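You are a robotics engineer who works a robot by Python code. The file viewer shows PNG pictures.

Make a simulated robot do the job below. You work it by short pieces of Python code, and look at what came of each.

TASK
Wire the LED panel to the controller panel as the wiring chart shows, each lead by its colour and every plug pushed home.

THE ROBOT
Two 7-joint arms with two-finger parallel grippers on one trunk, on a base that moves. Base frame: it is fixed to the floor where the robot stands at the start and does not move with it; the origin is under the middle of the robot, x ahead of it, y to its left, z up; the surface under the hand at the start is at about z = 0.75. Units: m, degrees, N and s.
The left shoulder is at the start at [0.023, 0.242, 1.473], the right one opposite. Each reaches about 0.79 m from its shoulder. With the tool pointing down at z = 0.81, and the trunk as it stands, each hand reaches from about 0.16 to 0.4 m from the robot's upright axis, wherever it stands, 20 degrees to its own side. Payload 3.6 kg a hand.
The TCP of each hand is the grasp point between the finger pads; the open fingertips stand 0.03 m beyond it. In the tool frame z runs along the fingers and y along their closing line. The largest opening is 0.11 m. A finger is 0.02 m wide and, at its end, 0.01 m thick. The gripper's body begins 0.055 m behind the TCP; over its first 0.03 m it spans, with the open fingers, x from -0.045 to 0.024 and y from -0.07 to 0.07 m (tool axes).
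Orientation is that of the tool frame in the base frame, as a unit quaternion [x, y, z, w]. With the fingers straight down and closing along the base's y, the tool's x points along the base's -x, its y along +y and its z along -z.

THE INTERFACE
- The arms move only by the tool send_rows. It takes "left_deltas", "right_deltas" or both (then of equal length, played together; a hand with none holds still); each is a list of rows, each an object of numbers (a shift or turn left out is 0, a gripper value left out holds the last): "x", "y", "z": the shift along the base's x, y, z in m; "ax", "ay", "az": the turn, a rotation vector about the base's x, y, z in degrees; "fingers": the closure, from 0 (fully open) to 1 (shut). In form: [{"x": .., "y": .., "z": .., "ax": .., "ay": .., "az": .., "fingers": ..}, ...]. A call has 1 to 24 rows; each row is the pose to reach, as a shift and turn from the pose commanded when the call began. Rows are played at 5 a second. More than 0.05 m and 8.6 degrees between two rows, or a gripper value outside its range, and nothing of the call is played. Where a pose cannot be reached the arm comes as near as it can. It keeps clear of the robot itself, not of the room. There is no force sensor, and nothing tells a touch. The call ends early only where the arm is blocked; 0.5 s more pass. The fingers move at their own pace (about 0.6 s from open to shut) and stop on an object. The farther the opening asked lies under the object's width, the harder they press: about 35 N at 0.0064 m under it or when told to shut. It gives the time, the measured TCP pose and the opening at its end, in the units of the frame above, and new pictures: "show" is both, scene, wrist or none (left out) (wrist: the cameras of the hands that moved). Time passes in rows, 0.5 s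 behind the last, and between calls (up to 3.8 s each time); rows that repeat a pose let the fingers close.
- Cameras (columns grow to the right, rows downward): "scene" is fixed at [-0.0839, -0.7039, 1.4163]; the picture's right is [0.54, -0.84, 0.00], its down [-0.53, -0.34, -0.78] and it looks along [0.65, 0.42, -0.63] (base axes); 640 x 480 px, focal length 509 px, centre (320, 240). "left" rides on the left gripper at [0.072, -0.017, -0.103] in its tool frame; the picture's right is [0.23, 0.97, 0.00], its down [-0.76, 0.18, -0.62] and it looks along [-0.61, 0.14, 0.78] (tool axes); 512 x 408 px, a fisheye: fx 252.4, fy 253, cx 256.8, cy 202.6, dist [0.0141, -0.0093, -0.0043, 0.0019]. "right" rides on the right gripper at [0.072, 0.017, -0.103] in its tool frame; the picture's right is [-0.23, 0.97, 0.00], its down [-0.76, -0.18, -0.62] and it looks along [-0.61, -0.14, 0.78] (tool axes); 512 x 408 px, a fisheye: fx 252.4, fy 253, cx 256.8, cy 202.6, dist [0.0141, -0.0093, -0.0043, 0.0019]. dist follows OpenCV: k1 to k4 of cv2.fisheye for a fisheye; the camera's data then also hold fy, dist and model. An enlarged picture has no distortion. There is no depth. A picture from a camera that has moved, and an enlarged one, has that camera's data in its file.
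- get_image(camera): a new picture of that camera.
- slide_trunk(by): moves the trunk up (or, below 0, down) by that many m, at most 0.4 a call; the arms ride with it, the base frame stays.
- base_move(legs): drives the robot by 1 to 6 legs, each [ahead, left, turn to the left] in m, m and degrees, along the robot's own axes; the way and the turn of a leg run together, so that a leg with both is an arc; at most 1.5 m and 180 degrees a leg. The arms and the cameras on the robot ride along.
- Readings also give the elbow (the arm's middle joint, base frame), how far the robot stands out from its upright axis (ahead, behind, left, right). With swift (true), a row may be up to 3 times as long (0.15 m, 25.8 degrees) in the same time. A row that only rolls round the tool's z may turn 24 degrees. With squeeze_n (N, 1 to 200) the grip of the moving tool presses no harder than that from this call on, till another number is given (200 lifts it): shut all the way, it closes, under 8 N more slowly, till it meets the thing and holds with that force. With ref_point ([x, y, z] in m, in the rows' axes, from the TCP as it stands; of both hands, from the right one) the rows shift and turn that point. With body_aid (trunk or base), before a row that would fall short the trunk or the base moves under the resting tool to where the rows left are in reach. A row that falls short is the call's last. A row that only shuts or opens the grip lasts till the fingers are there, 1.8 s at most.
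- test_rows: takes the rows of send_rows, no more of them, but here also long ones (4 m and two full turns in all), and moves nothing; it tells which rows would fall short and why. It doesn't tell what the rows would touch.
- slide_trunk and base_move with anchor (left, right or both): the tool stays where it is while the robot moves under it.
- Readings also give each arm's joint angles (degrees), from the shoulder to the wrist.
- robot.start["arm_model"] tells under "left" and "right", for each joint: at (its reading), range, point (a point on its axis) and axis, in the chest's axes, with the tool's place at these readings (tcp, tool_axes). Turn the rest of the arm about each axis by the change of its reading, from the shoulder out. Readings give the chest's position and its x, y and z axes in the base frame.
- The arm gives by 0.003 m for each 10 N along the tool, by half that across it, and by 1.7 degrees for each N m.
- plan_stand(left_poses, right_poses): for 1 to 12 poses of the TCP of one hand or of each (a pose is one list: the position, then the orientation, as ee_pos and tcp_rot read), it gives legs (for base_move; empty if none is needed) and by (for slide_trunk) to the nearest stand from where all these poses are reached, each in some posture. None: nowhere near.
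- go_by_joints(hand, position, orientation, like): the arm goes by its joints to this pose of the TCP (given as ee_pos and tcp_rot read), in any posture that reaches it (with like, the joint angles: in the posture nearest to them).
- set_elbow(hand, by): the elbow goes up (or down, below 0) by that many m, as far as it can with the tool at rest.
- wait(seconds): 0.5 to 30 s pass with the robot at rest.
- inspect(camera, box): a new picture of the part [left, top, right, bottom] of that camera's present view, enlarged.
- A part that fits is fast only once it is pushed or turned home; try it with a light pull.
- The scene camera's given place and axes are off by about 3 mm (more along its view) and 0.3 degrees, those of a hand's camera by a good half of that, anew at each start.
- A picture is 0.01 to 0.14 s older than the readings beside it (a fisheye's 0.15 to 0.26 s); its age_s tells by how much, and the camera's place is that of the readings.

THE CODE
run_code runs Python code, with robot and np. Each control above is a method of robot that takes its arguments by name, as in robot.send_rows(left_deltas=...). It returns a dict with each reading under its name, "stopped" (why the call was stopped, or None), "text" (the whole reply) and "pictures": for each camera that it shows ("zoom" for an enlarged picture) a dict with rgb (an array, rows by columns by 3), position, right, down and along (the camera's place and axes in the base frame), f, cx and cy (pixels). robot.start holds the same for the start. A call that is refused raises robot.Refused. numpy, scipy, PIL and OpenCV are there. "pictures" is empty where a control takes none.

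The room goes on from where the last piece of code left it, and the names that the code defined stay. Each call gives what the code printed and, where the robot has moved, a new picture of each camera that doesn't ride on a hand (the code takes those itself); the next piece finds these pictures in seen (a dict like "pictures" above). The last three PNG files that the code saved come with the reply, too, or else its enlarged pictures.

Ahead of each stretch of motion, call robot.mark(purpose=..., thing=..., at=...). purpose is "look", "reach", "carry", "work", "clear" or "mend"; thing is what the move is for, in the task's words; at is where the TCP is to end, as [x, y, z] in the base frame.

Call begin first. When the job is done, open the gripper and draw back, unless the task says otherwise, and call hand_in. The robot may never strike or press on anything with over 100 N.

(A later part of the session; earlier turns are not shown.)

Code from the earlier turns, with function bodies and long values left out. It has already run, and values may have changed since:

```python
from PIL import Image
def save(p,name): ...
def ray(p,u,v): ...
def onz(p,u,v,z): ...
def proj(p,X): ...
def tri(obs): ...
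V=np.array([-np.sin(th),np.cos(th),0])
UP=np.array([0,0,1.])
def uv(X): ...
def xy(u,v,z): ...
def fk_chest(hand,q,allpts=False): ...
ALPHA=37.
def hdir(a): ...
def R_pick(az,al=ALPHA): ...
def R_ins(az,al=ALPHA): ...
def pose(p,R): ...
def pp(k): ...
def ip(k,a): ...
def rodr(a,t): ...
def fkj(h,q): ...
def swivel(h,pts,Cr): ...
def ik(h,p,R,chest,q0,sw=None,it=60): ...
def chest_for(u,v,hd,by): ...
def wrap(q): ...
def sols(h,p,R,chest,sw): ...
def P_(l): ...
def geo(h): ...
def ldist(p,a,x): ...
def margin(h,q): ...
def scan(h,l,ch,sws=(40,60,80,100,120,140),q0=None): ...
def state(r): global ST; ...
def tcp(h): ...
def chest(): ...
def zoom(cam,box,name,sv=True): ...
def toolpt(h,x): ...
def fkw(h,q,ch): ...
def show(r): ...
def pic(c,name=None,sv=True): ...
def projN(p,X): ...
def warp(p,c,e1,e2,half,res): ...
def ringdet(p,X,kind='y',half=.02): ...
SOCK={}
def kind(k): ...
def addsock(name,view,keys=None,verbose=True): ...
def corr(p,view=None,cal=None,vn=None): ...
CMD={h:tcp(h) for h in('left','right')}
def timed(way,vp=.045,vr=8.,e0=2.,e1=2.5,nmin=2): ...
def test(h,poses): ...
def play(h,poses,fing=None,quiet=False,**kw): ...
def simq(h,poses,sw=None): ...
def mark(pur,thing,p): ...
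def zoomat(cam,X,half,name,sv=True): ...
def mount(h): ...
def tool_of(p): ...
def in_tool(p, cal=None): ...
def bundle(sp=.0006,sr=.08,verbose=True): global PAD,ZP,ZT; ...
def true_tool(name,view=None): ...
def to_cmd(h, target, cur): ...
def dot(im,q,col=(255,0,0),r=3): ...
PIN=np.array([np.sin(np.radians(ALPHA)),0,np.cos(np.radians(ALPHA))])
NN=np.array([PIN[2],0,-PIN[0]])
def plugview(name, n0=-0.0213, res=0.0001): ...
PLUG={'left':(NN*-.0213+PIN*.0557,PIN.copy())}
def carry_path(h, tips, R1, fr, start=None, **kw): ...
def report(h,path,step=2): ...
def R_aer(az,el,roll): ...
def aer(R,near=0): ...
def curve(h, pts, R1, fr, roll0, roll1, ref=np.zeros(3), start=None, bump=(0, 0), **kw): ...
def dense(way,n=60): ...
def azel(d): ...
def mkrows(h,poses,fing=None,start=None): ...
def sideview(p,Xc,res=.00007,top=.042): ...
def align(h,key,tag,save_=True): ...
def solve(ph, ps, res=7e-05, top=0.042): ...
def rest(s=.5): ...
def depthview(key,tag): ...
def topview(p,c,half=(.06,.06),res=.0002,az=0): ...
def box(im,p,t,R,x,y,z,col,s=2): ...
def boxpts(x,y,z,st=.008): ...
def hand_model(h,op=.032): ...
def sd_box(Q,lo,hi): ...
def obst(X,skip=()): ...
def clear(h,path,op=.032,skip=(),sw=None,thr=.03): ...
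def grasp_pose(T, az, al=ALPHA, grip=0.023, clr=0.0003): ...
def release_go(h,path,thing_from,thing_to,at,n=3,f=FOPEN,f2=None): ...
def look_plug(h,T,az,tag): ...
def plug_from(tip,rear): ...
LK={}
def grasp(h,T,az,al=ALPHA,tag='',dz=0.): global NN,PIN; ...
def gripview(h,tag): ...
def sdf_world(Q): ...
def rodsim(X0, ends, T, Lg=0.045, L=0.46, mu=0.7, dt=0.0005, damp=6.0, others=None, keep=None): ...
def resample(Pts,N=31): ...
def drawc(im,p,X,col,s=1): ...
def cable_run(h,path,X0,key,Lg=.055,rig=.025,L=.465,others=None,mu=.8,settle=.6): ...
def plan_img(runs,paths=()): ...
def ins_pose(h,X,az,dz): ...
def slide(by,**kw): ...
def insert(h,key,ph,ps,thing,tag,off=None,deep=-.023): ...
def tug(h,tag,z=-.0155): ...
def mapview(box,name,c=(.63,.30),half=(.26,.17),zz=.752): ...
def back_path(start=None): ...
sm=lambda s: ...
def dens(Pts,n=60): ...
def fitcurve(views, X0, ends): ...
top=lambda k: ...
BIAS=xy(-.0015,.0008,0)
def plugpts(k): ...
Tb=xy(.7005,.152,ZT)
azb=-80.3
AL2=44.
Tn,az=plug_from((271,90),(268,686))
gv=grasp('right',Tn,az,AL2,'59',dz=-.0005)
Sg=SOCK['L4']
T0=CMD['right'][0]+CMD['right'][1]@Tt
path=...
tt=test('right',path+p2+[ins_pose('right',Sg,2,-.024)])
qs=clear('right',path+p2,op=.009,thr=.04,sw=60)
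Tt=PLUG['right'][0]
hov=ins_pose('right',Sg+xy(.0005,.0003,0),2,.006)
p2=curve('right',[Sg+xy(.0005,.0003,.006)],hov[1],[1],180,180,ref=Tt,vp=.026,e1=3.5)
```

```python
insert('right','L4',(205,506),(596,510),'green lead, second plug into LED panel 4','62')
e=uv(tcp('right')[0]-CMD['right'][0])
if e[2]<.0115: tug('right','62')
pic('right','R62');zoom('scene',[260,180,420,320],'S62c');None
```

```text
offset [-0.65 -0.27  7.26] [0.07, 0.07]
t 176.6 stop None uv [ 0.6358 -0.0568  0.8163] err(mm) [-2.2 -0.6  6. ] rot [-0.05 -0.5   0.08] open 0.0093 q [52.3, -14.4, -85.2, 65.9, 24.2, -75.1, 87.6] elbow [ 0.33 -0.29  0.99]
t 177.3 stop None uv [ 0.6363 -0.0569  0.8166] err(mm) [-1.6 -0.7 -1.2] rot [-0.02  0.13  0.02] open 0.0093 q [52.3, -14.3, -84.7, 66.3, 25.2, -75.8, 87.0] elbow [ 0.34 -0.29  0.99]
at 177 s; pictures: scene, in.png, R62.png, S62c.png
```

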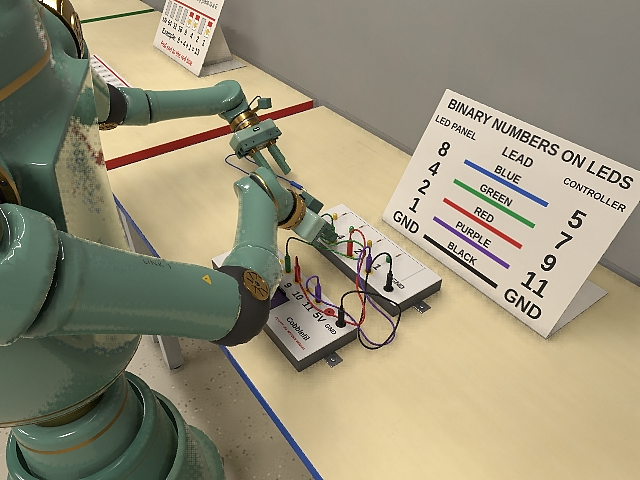

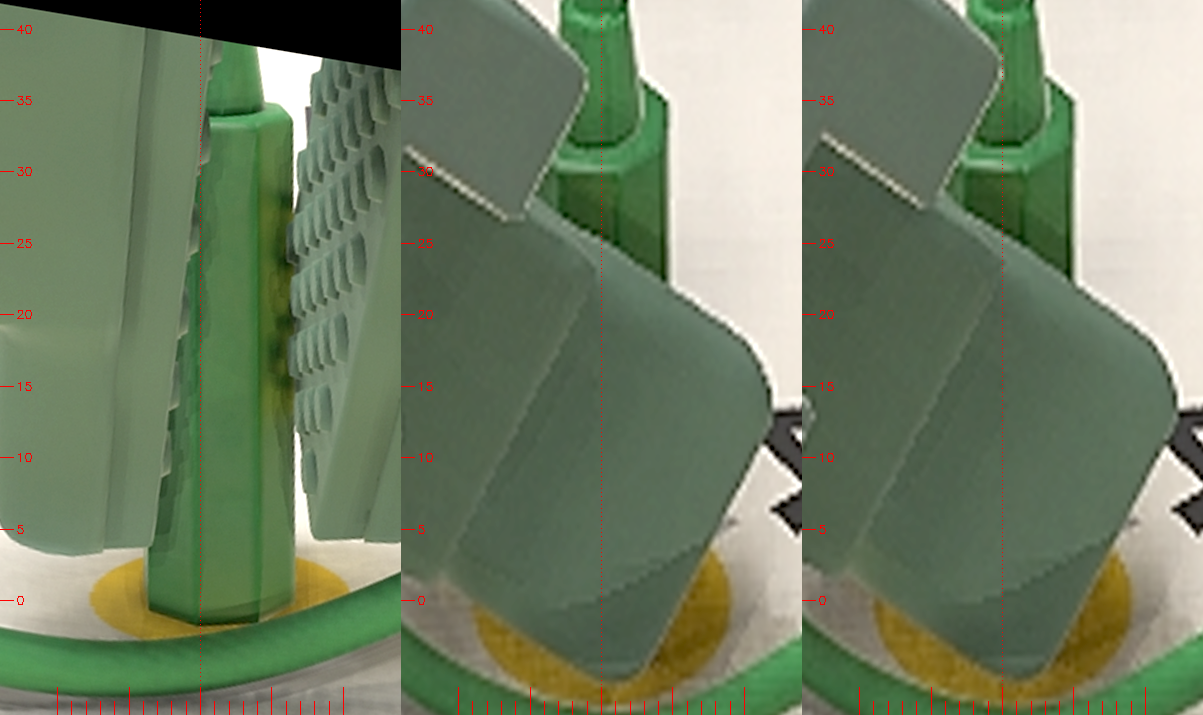

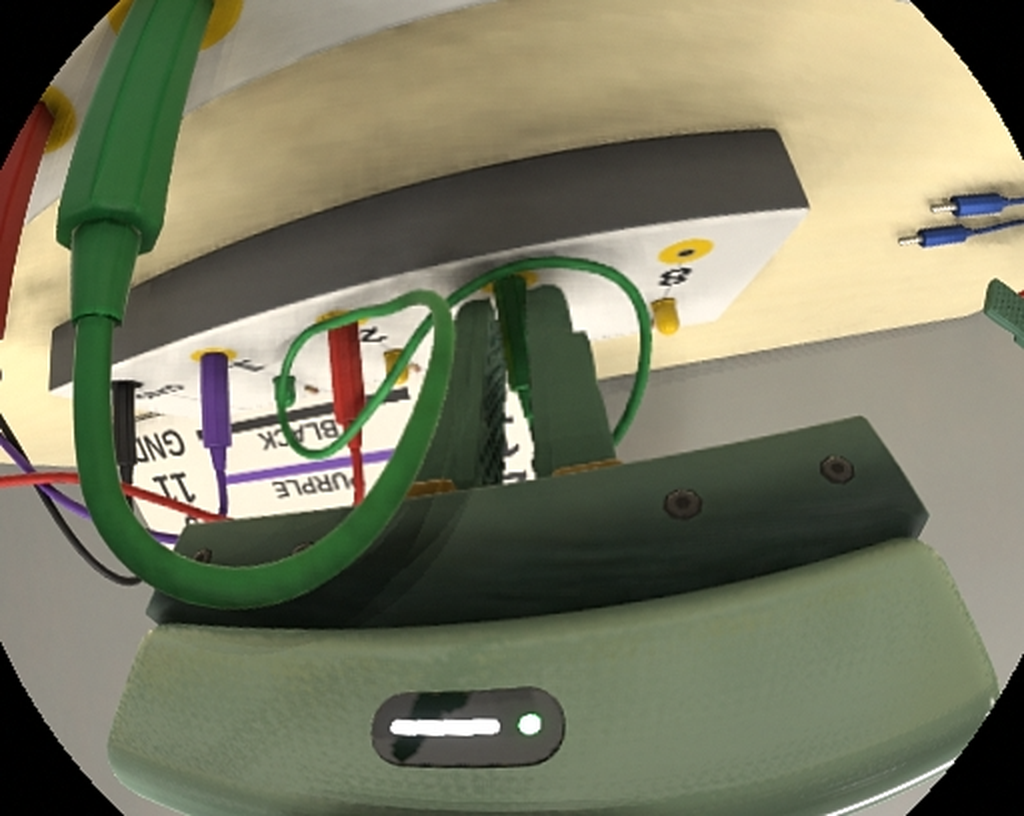

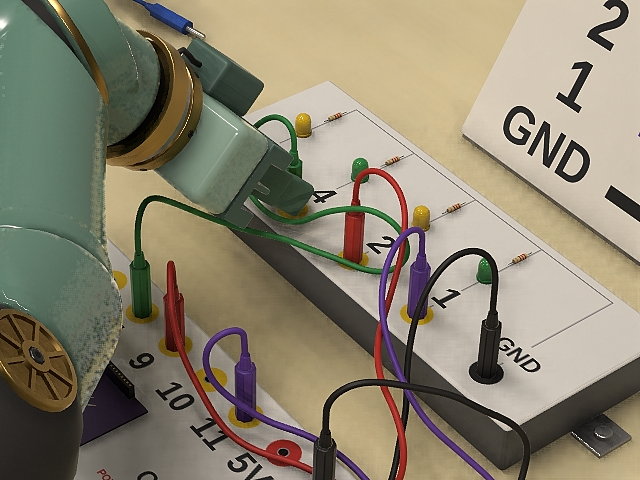

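```python
p0,R0=CMD['right'];R1=R_aer(-10,46,180)
path=curve('right',[p0-R0[:,2]*.06,xy(.565,-.10,.935),xy(.53,-.33,.96),xy(.50,-.58,.945)],R1,[0,0,.5,1],180,180,vp=.042,e0=2.5,e1=3)
tt=test('right',path);print(len(path),tt);qs=clear('right',path,op=.02,thr=.04);print([uv(p).round(3).tolist() for p,R in path[:6]])
if tt.startswith('every'):
    mark('clear','green lead, second plug',path[-1][0]);play('right',[CMD['right']]+path,.82)
    zoom('scene',[240,190,440,370],'S63');look_plug('left',Tb,azb,'63')
```

```text
18 every row is in reach
  clear: fing-L4 3mm@0, fing-ledp 16mm@0, fing-L2 31mm@0, cam-ctrl 34mm@0, body-C7 37mm@0, body-C9 38mm@0, cam-C7 39mm@0 | min joint margin [89 10 62 15 98 48 71]
[[0.629, -0.055, 0.826], [0.608, -0.055, 0.846], [0.587, -0.064, 0.879], [0.575, -0.081, 0.915], [0.561, -0.11, 0.938], [0.55, -0.148, 0.947]]
t 181.7 stop None uv [ 0.4993 -0.582   0.9463] err(mm) [-0.7 -2.   1.3] rot [ 0.12 -0.16  0.15] open 0.0202 q [38.3, 65.1, -39.9, 111.8, 63.8, -60.8, 46.6] elbow [ 0.08 -0.6   1.08]
at 182 s; pictures: scene, S63.png, pl.png
```

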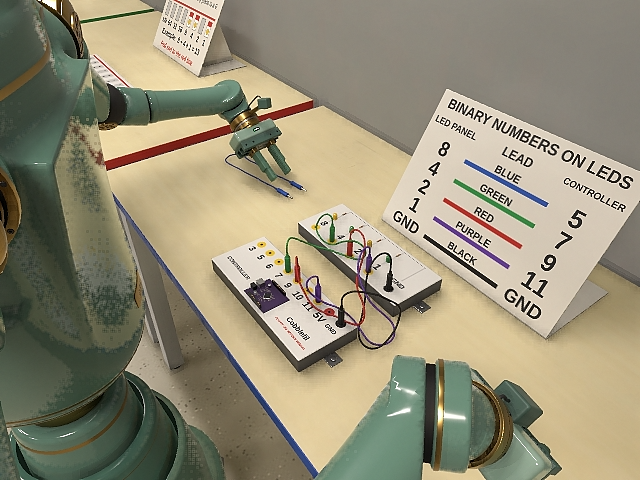

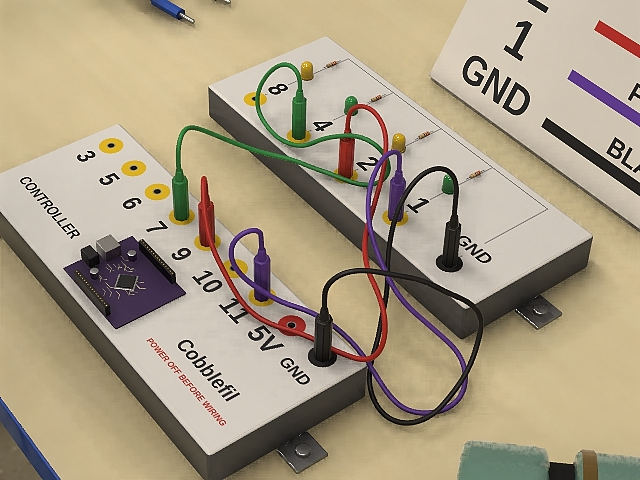

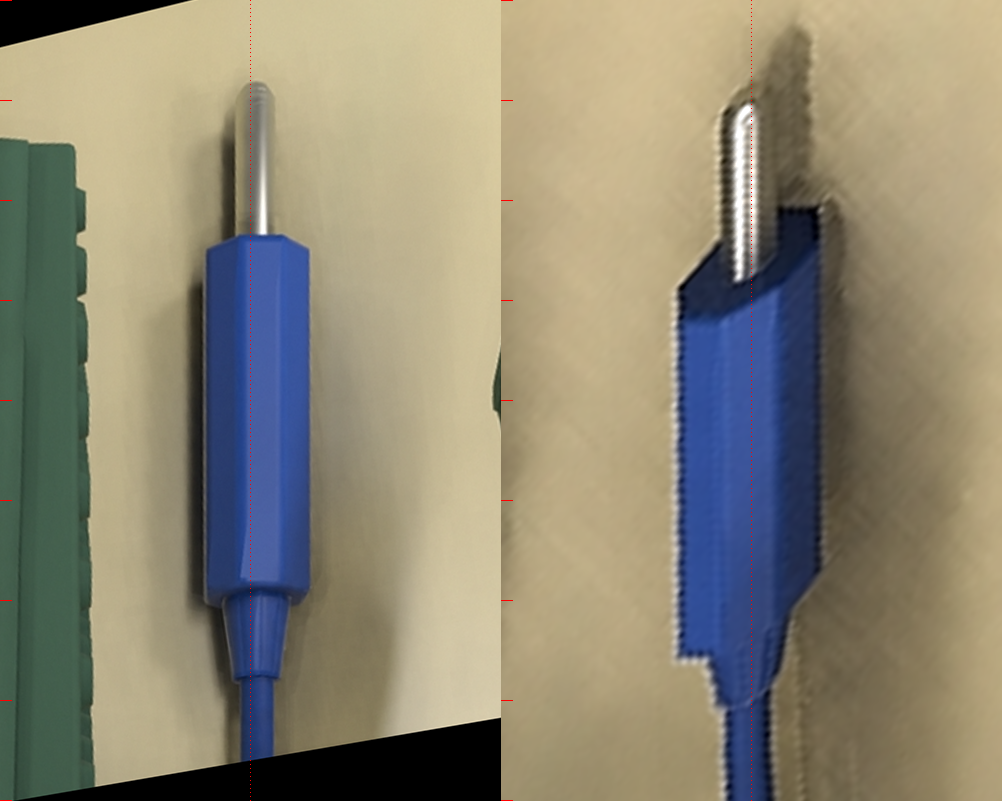

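```python
Tn,az=plug_from((254,81),(257,678))
gv=grasp('left',Tn,az,ALPHA,'64');Image.fromarray(gv).save('a.png')
Sg=SOCK['L8'];Tt=PLUG['left'][0];T0=CMD['left'][0]+CMD['left'][1]@Tt
hov=ins_pose('left',Sg+BIAS+xy(-.0005,-.0005,0),-70,.007)
path=curve('left',[T0+xy(-.004,-.003,.03),xy(.665,.10,.815),xy(.655,.035,.82),Sg+BIAS+xy(-.0005,.001,.022),Sg+BIAS+xy(-.0005,-.0005,.007)],hov[1],[0.03,.45,.9,1,1],0,180,ref=Tt,vr=8.5,e0=1.5,e1=2.5)
tt=test('left',path);print(len(path),tt,ST['left_opening']);qs=clear('left',path,op=.009,thr=.04,sw=55);print(qs[::3].astype(int).tolist())
```

```text
tip [0.7004 0.1501 0.754 ] az -80.0 len 0.0597
t 183.5 stop None uv [0.6901 0.2045 0.7765] err(mm) [ 0.5 -0.1  1.5] rot [-0.26 -0.11  0.05] open 0.009 q [5.9, 43.6, 8.6, 65.7, 126.0, -88.8, 110.7] elbow [0.39 0.33 0.98]
tip p,n 0.05559321175683189 -0.02134080579503439
23 every row is in reach 0.009
  clear: fing-table 21mm@0, fing-ledp 33mm@22 | min joint margin [ 62  66 131  30  40  73  59]
[[4, 43, 13, 72, 124, -91, 113], [-1, 44, 16, 84, 120, -89, 98], [-3, 44, 16, 92, 115, -86, 80], [-4, 44, 14, 98, 110, -84, 61], [-3, 45, 12, 104, 104, -82, 44], [-1, 46, 7, 109, 98, -81, 27], [3, 46, 0, 113, 92, -81, 11], [10, 46, -12, 113, 82, -77, -3]]
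at 184 s; pictures: scene, a.png
```

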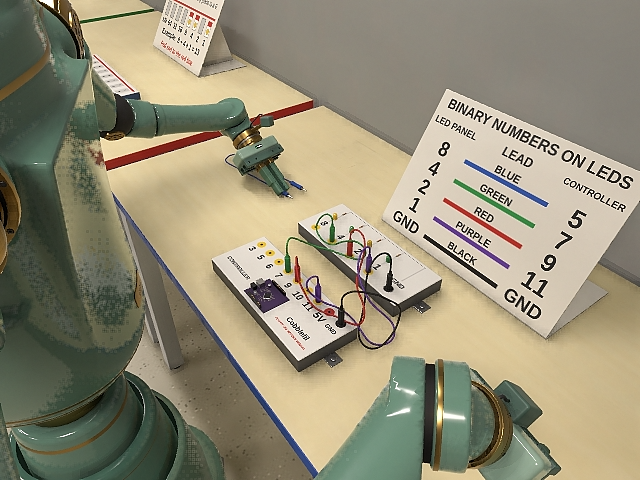

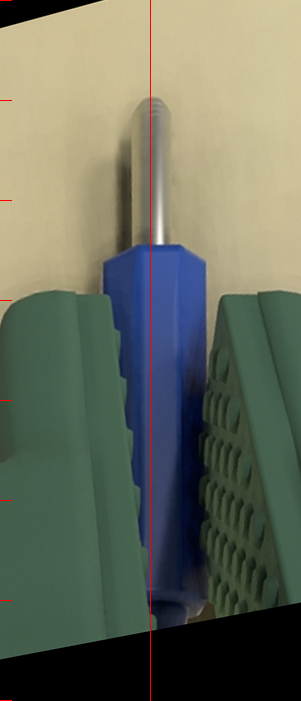

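```python
mark('carry','blue lead, first plug to LED panel 8',hov[0])
r=play('left',path);rest();align('left','L8','65');pic('left','L65');zoom('scene',[220,140,400,280],'S65b');None
```

```text
t 188.6 stop None uv [0.6517 0.0188 0.8439] err(mm) [ 1.2 -1.6 -0.2] rot [-0.21  0.27 -0.16] open 0.009 q [7.6, 27.9, 1.4, 111.4, 81.1, -95.3, -7.7] elbow [0.37 0.26 0.93]
ring (np.float64(8.97), np.float64(0.06), array([ 0.39, -2.42,  0.  ]))
predicted tip offset uv mm [-1.3   1.17  8.24] axis [-0.0004  0.0013 -1.    ] lateral hand/scene [0.61, -1.74]
at 189 s; pictures: scene, al.png, L65.png, S65b.png
```

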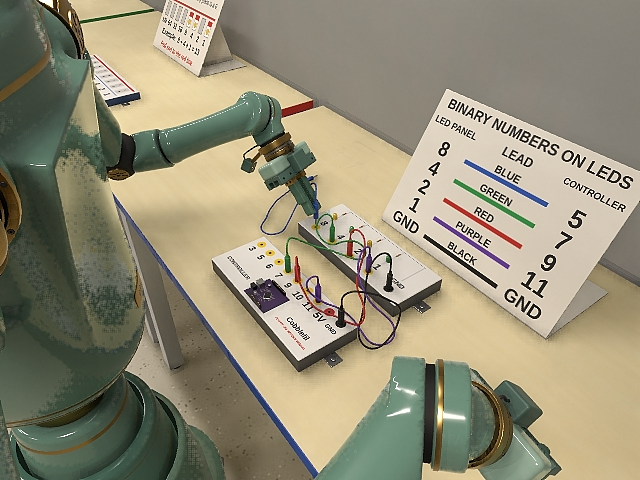

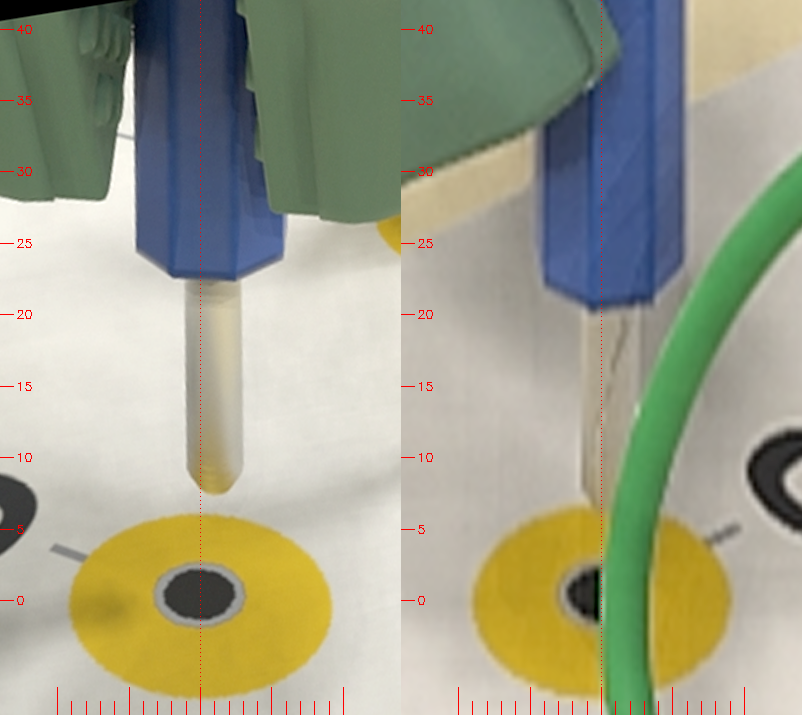

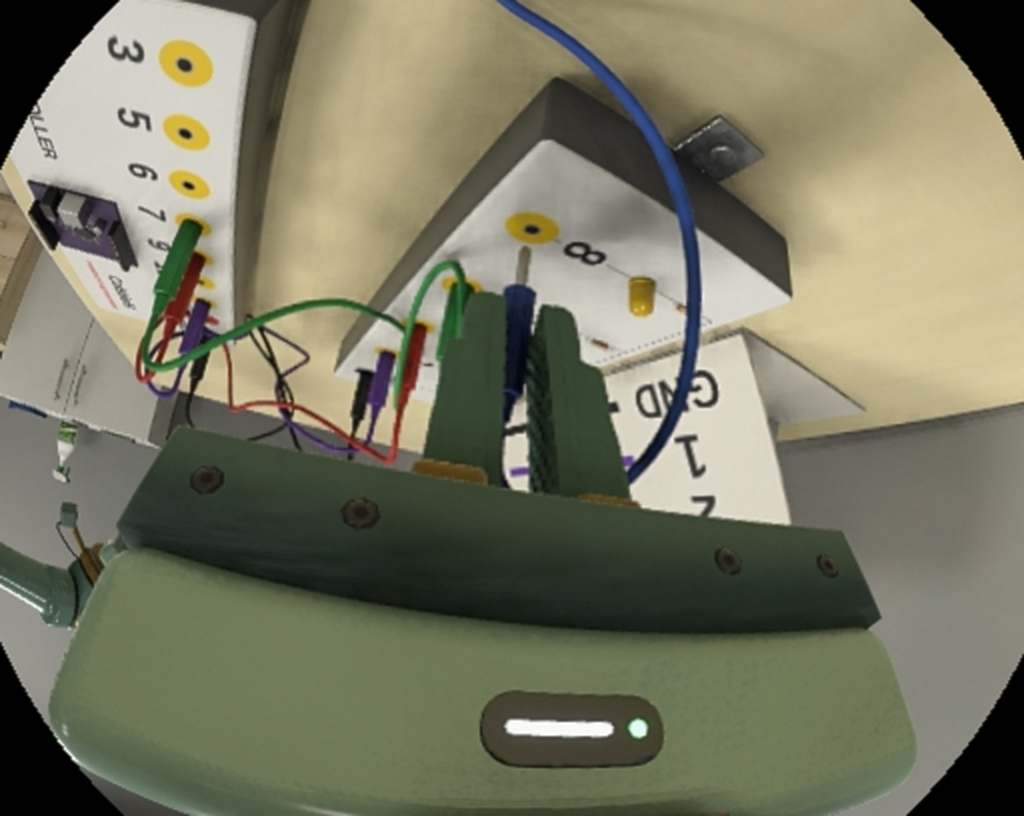

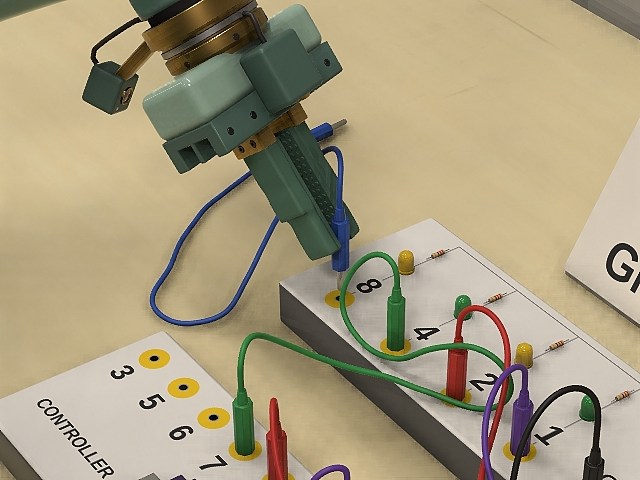

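```python
r=insert('left','L8',(215,494),(611,512),'blue lead, first plug into LED panel 8','66')
print(r)
```

```text
offset [-0.29 -1.35  7.4 ] [0.25, 0.25]
t 191.3 stop None uv [0.6526 0.0214 0.8186] err(mm) [ 1.8 -0.4  4.9] rot [-0.44 -0.14 -0.06] open 0.009 q [6.3, 25.3, 2.1, 107.5, 78.3, -91.7, -14.1] elbow [0.36 0.25 0.92]
None
at 191 s; pictures: scene, in.png
```

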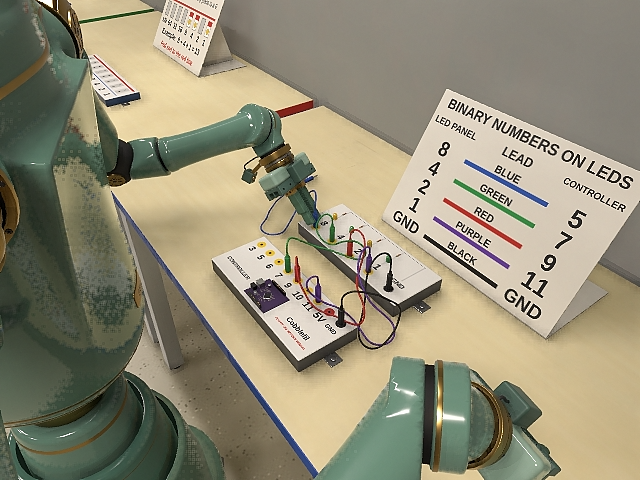

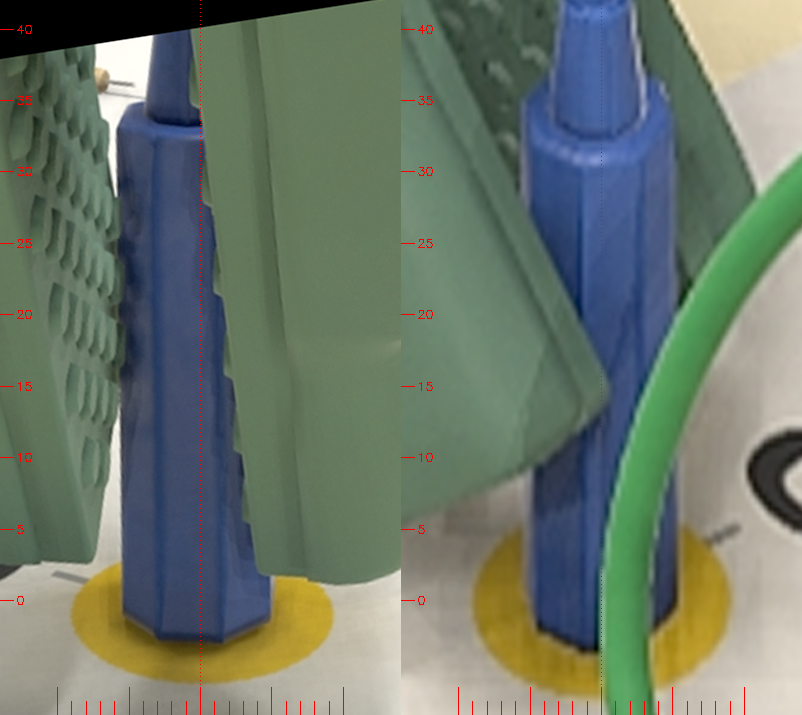

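```python
tug('left','66')
z=zoom('scene',[250,140,370,230],'Z66')
```

```text
t 191.9 stop None uv [0.6528 0.0209 0.8188] err(mm) [ 2.  -0.8 -2.4] rot [ 0.04  0.04 -0.06] open 0.009 q [6.5, 25.6, 1.7, 108.0, 78.1, -92.4, -12.9] elbow [0.36 0.25 0.92]
at 192 s; pictures: scene, in.png, Z66.png
```

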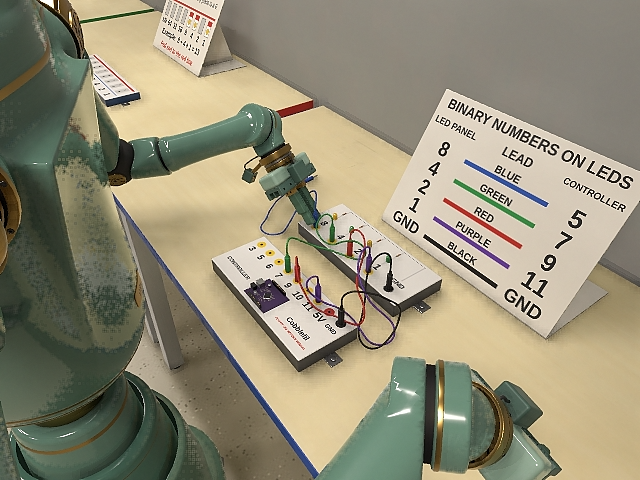

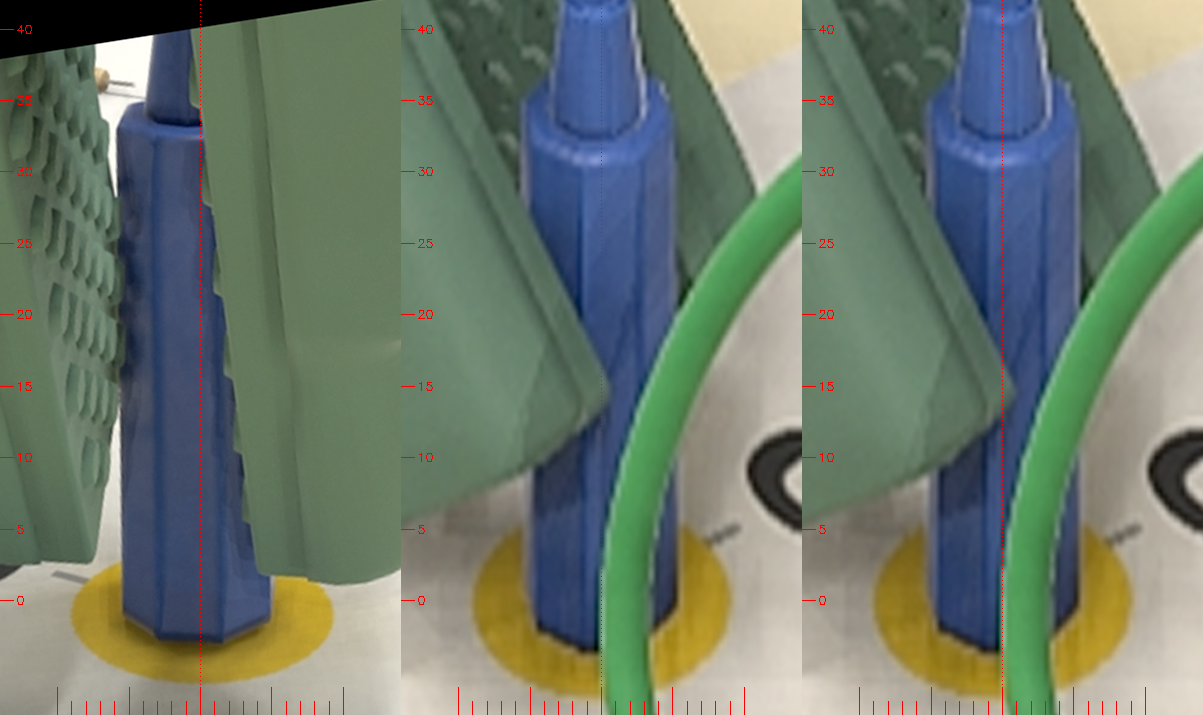

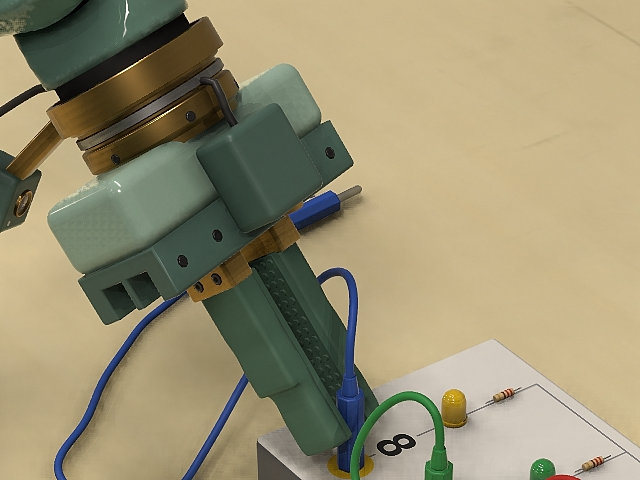

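```python
im=mapview([240,140,400,260],'M67',c=(.68,.15),half=(.2,.17))
z=zoom('scene',[285,158,338,198],'Z67',False);p=corr(z)
c=xy(.75,.2,ZT);az=0
im,G=warp(p,c,np.cross(hdir(az),UP),-hdir(az),(.04,.05),.0001);LK['G']=G
Image.fromarray(im).save('pl.png')
print(uv(CMD['left'][0]),aer(CMD['left'][1],180),ST['left_joints'] if 'left_joints' in ST else ST.keys())
```

```text
[0.6508 0.0217 0.8212] [-70.  53. 180.] dict_keys(['stopped', 'text', 't', 'left_ee_pos', 'left_tcp_rot', 'left_opening', 'left_joint angles', 'left_elbow', 'right_ee_pos', 'right_tcp_rot', 'right_opening', 'right_joint angles', 'right_elbow', "left joints allow a turn about the tool's z of", 'trunk travel left (down, up)', 'robot x, y, heading', 'stands out', 'chest position', 'chest axes'])
at 192 s; pictures: map.png, pl.png
```

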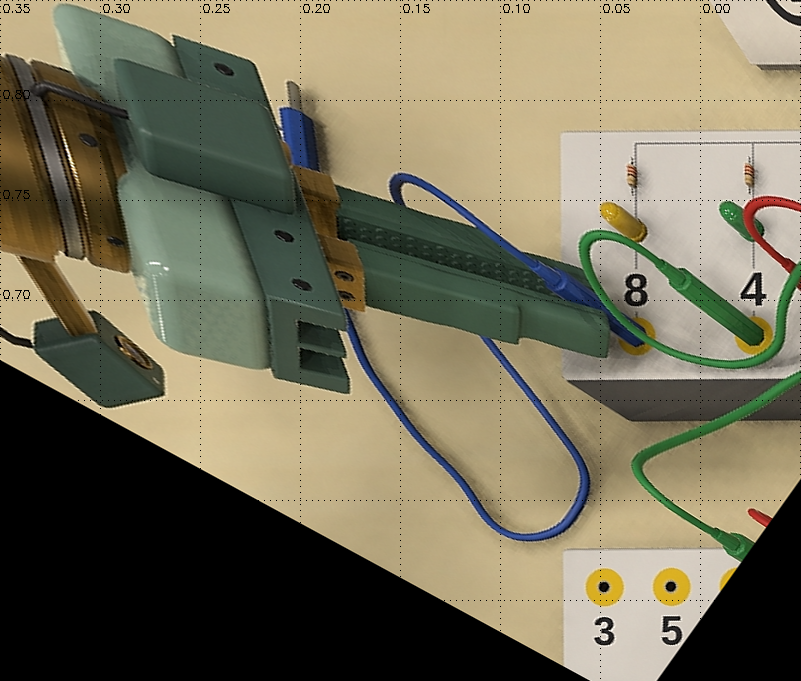

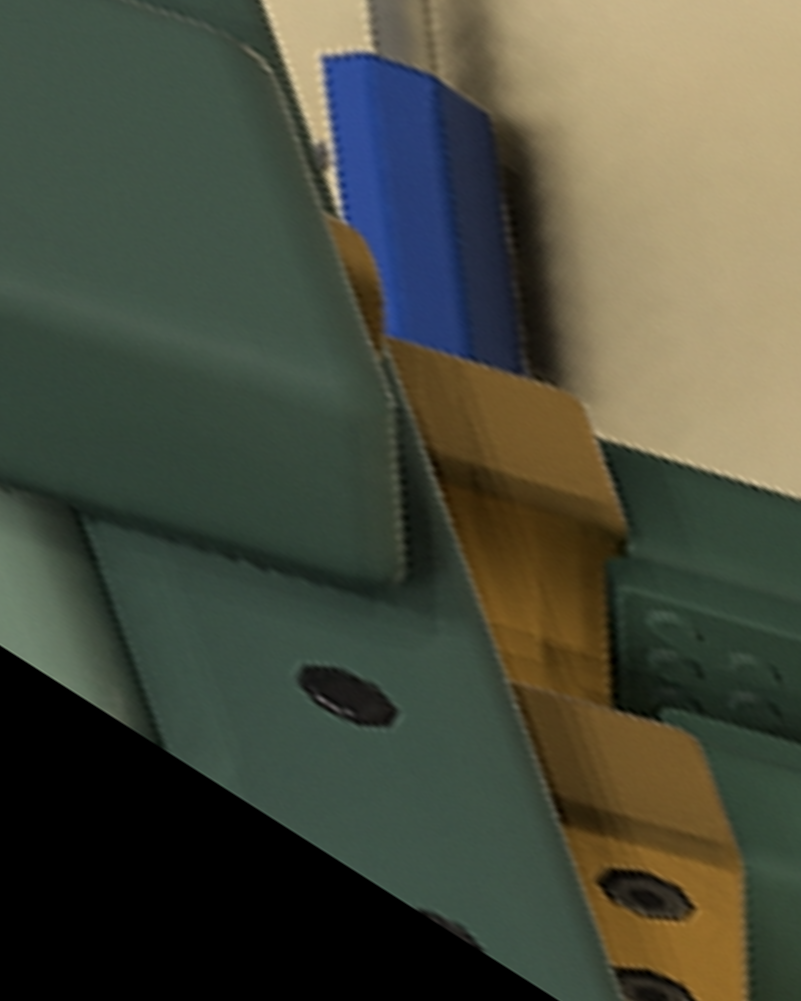

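```python
z=zoom('scene',[290,155,343,195],'Z67',False);p=corr(z)
c=xy(.78,.2,ZT);az=0
im,G=warp(p,c,np.cross(hdir(az),UP),-hdir(az),(.03,.04),.0001);LK['G']=G
Image.fromarray(im).save('pl.png')
pic('left','L67')
print(ST['left_joint angles'],ST["left joints allow a turn about the tool's z of"]);print([ (j['range']) for j in robot.start['arm_model']['left']['joints']] if 'joints' in robot.start['arm_model']['left'] else robot.start['arm_model']['left'])
```

```text
[6.5, 25.6, 1.7, 108.0, 78.1, -92.4, -12.9] [160.0, -190.0]
{'at': [42.08, 28.49, -62.18, 100.88, 89.98, -119.48, 99.91], 'range': [[-66.0, 170.0], [-23.0, 147.0], [-147.0, 147.0], [2.0, 144.0], [-164.0, 164.0], [-164.0, 164.0], [-172.0, 172.0]], 'point': [[0.0194, 0.1736, 0.0003], [0.0194, 0.2417, 0.0003], [0.0746, 0.2863, -0.0608], [0.2216, 0.3679, -0.2032], [0.2886, 0.2986, -0.2105], [0.3878, 0.1315, -0.1865], [0.3883, 0.1315, -0.2415]], 'axis': [[0.0, -1.0, 0.0], [0.742, 0.0, 0.6704], [-0.5892, -0.4771, 0.6521], [-0.507, -0.4101, -0.7581], [-0.5066, 0.8534, -0.1229], [-0.8574, 0.148, 0.4928], [-0.0087, -0.0004, 1.0]], 'slides': [False, False, False, False, False, False, False], 'tcp': [0.3895, 0.1315, -0.3765], 'tool_axes': [[-1.0, -0.0009, -0.0087], [-0.0009, 1.0, 0.0004], [0.0087, 0.0004, -1.0]]}
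at 192 s; pictures: pl.png, L67.png
```

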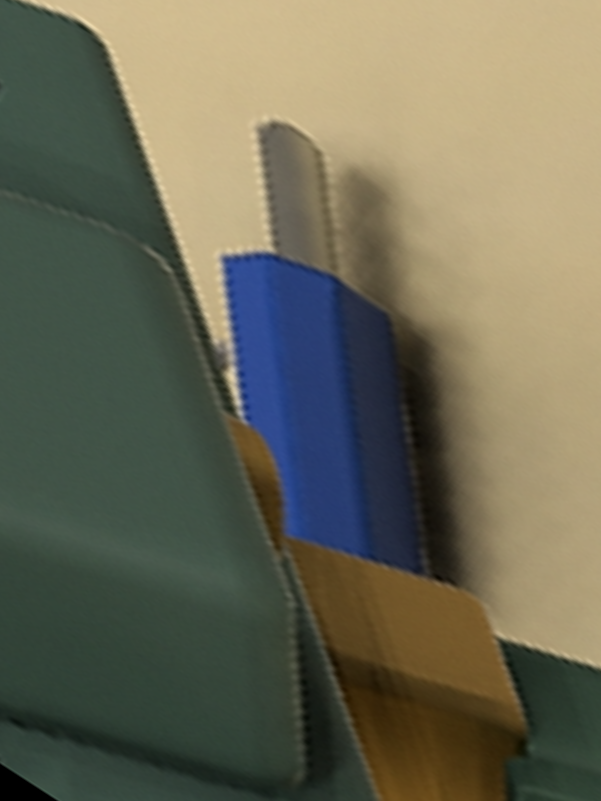

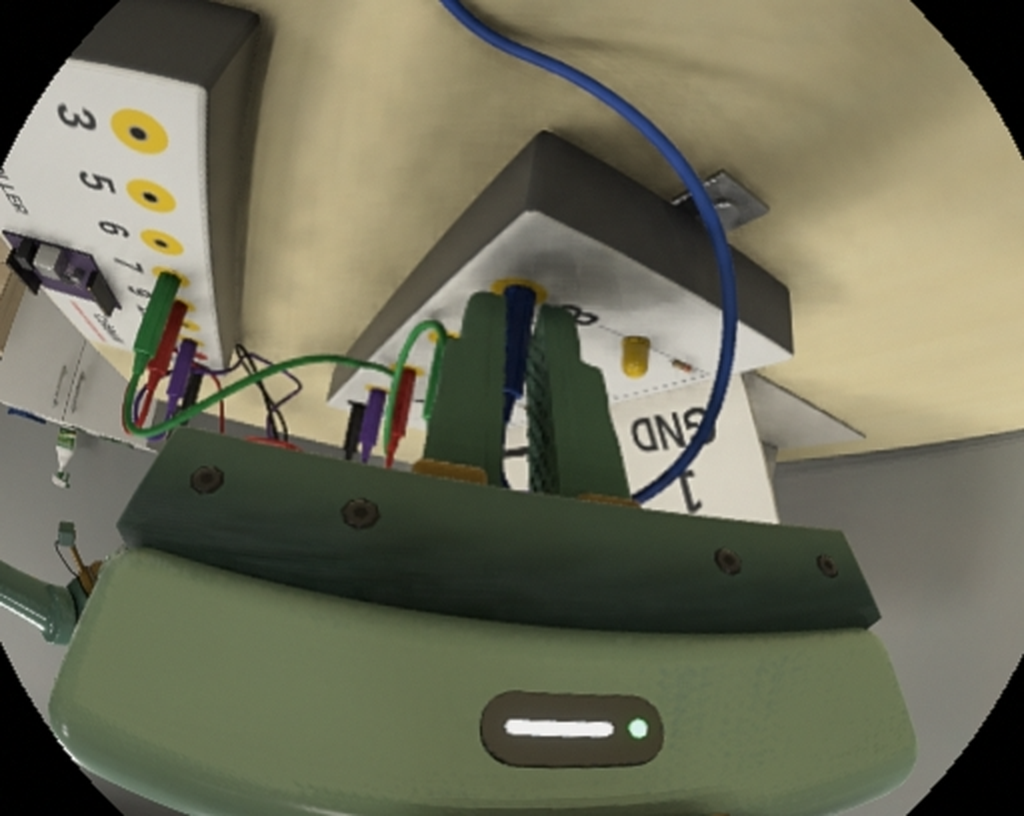

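```python
T,az=plug_from((289,131),(337,560))
g=grasp_pose(T,az,ALPHA);pre=(g[0]+UP*.04,g[1]);print(uv(pre[0]),uv(SOCK['C5']))
p0,R0=CMD['left']
paths={}
for r1 in (0,360):
    a=p0-R0[:,2]*.055
    path=curve('left',[a,a+xy(.0,.05,.025)-xy(0,0,0),(a+pre[0])/2+UP*.06+V*.02,pre[0]+UP*.035,pre[0]],pre[1],[0,.15,.55,.92,1],180,r1,vr=8.4,vp=.042,e1=3)
    print(r1,len(path));qs=clear('left',path);print(qs[::4],qs[-1]);print(test('left',path+[g]));paths[r1]=path
```

```text
tip [0.8069 0.2011 0.754 ] az 6.4 len 0.0432
[0.7517 0.1949 0.8154] [ 0.5401 -0.0167  0.7815]
0 33
  clear: fing-L8 11mm@0, fing-ledp 22mm@0 | min joint margin [ 63  46 124  21  75  59 -56]
[[   6.   26.    4.  111.   81.  -96.  -11.]
 [  -1.   26.   19.  121.   89. -105.   15.]
 [  -3.   26.   23.  123.   84. -100.   43.]
 [  -3.   25.   23.  123.   76.  -94.   72.]
 [  -3.   25.   22.  122.   67.  -88.  103.]
 [  -2.   26.   21.  120.   56.  -82.  135.]
 [  -1.   25.   19.  114.   45.  -74.  165.]
 [   0.   24.   15.  109.   29.  -66.  201.]
 [   0.   23.   10.  103.   15.  -60.  228.]] [  0.  23.  10. 103.  15. -60. 228.]
left hand would fall short: row 16, 17 (row 16: the arm would meet the robot's body; short by 0.017 m and 11.0 degrees; another posture of the arm reaches the last pose; with body_aid the robot looks for a place from which the rows are in reach)
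360 20
  clear: fing-L8 11mm@0, fing-ledp 23mm@0 | min joint margin [ 63  46 124  21  75  59  40]
[[   6.   26.    4.  111.   81.  -96.  -11.]
 [  -3.   26.   22.  122.   86. -102.  -34.]
 [  -3.   25.   23.  122.   71.  -90.  -69.]
 [  -2.   26.   21.  118.   53.  -79. -100.]
 [   0.   24.   15.  109.   29.  -66. -127.]] [   0.   23.   10.  103.   15.  -60. -132.]
every row is in reach
at 192 s; pictures: scene
```

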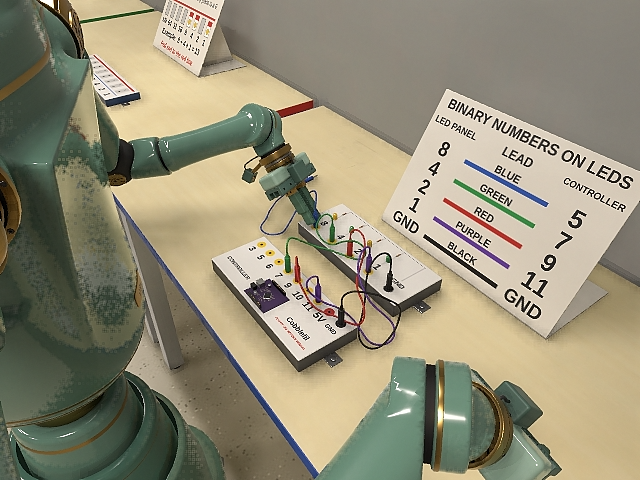

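```python
release_go('left',paths[360],'blue lead plug in LED panel 8','blue lead, second plug',g[0])
look_plug('left',T,az,'68');pic('left','L68')
```

```text
t 197.2 stop None uv [0.7523 0.1941 0.816 ] err(mm) [ 0.7 -0.8  0.6] rot [-0.17 -0.02 -0.1 ] open 0.0323 q [-1.3, 34.5, 0.6, 103.4, 13.7, -60.2, -115.4] elbow [0.34 0.3  0.94]
at 198 s; pictures: scene, pl.png, L68.png
```

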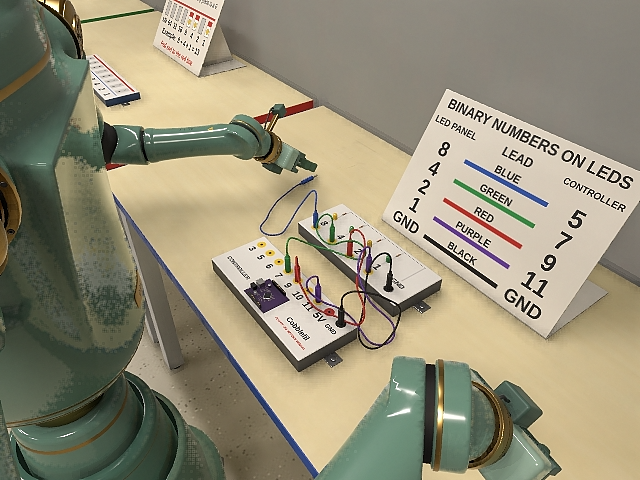

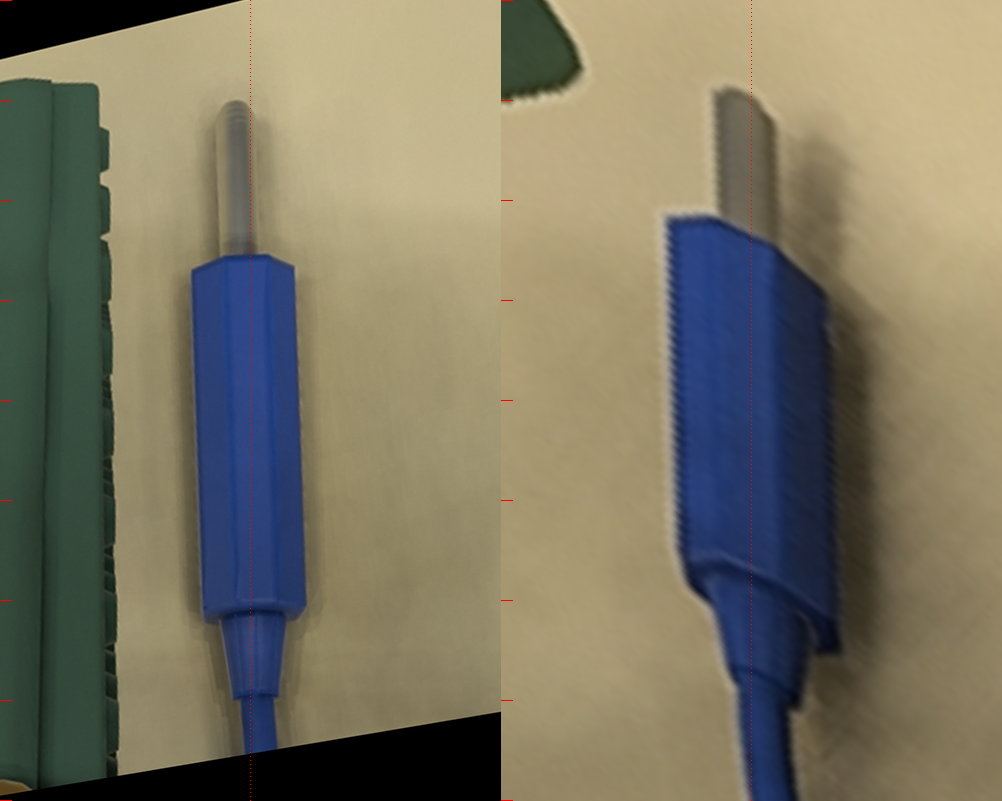

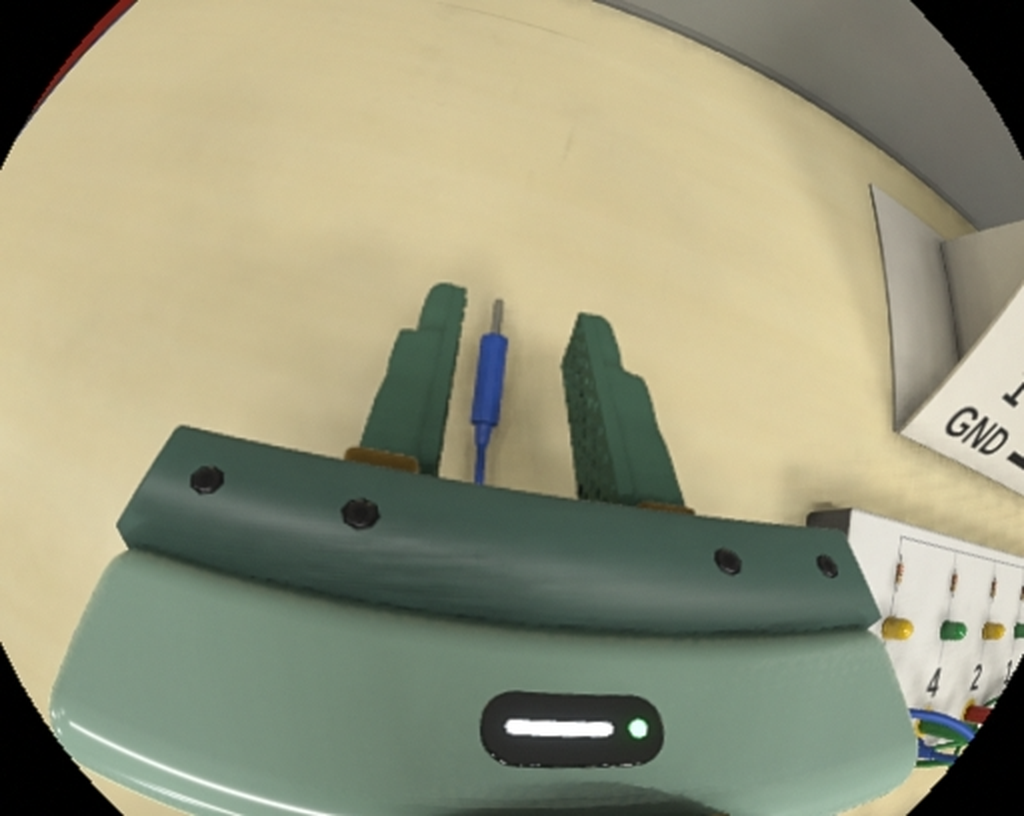

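```python
T,az=plug_from((235,100),(256,697))
r=grasp('left',T,az,ALPHA,'69')
im=mapview([240,150,400,270],'M69',c=(.66,.12),half=(.2,.19))
```

```text
tip [0.8067 0.2026 0.754 ] az 8.4 len 0.0597
t 199.5 stop None uv [0.7508 0.1948 0.7755] err(mm) [-0.3 -0.5  0.3] rot [-0.14  0.07 -0.2 ] open 0.0087 q [0.1, 31.5, -1.7, 96.2, 6.5, -54.8, -113.4] elbow [0.34 0.29 0.93]
tip p,n 0.05559321175683185 -0.02134080579503439
at 200 s; pictures: scene, map.png
```

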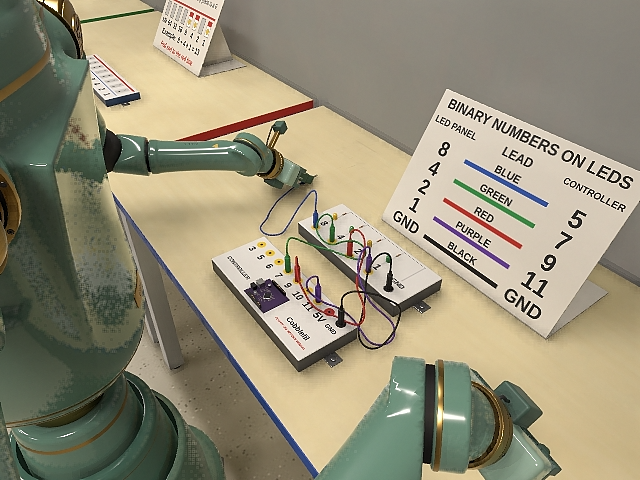

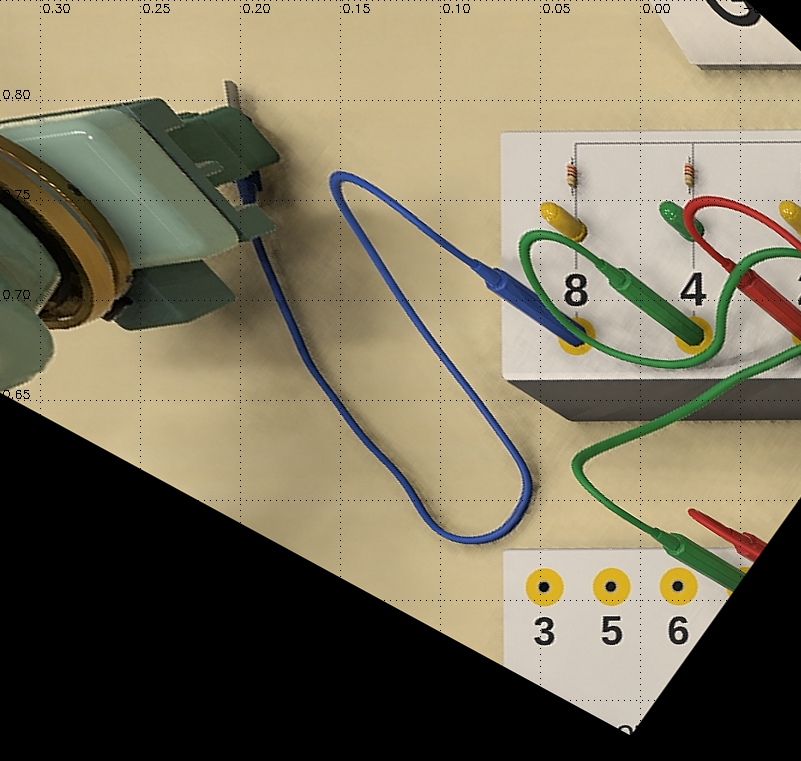

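```python
cands={}
for haz in(-70,-80,-90):
    hv=ins_pose('left',SOCK['C5']+BIAS,haz,.007);X=SOCK['C5']+BIAS
    pts=[xy(.80,.20,.785),xy(.74,.175,.835),xy(.63,.11,.855),xy(.55,.02,.835),X+UP*.025,X+UP*.007]
    path=curve('left',pts,hv[1],[.02,.25,.6,.92,1,1],360,180,ref=PLUG['left'][0],vr=8.4,vp=.042,e1=3)
    print(haz,len(path));qs=clear('left',path,op=.009);print(qs[::4],qs[-1]);print(test('left',path+[(hv[0]-UP*.03,hv[1])]));cands[haz]=path
```

```text
-70 20
  clear: fing-table 14mm@0 | min joint margin [ 44  52 124   3  89  75  59]
[[  -1.   32.   -1.   99.    9.  -57. -113.]
 [ -11.   32.   13.  119.   35.  -66. -100.]
 [ -19.   29.   21.  132.   56.  -74.  -78.]
 [ -22.   29.   22.  140.   72.  -85.  -45.]
 [ -16.   34.    6.  141.   74.  -89.   -3.]] [-11.  36.  -6. 133.  67. -82.   4.]
every row is in reach
-80 20
  clear: fing-table 14mm@0 | min joint margin [ 45  52 122   6  79  71  59]
[[  -1.   32.   -0.   99.    9.  -57. -113.]
 [ -12.   32.   14.  119.   37.  -64. -105.]
 [ -19.   29.   24.  130.   63.  -74.  -86.]
 [ -21.   29.   24.  137.   80.  -87.  -54.]
 [ -13.   35.    8.  137.   85.  -93.  -13.]] [ -8.  36.  -5. 129.  78. -87.  -7.]
every row is in reach
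-90 19
  clear: fing-table 15mm@0 | min joint margin [ 46  52 120  10  70  66  59]
[[  -1.   32.   -0.   99.    9.  -57. -113.]
 [ -13.   31.   16.  119.   42.  -63. -109.]
 [ -19.   29.   26.  129.   72.  -77.  -90.]
 [ -18.   31.   24.  134.   90.  -93.  -54.]
 [  -4.   37.   -1.  130.   91.  -96.  -13.]] [ -4.  36.  -5. 125.  88. -92. -16.]
every row is in reach
at 200 s; pictures: scene
```

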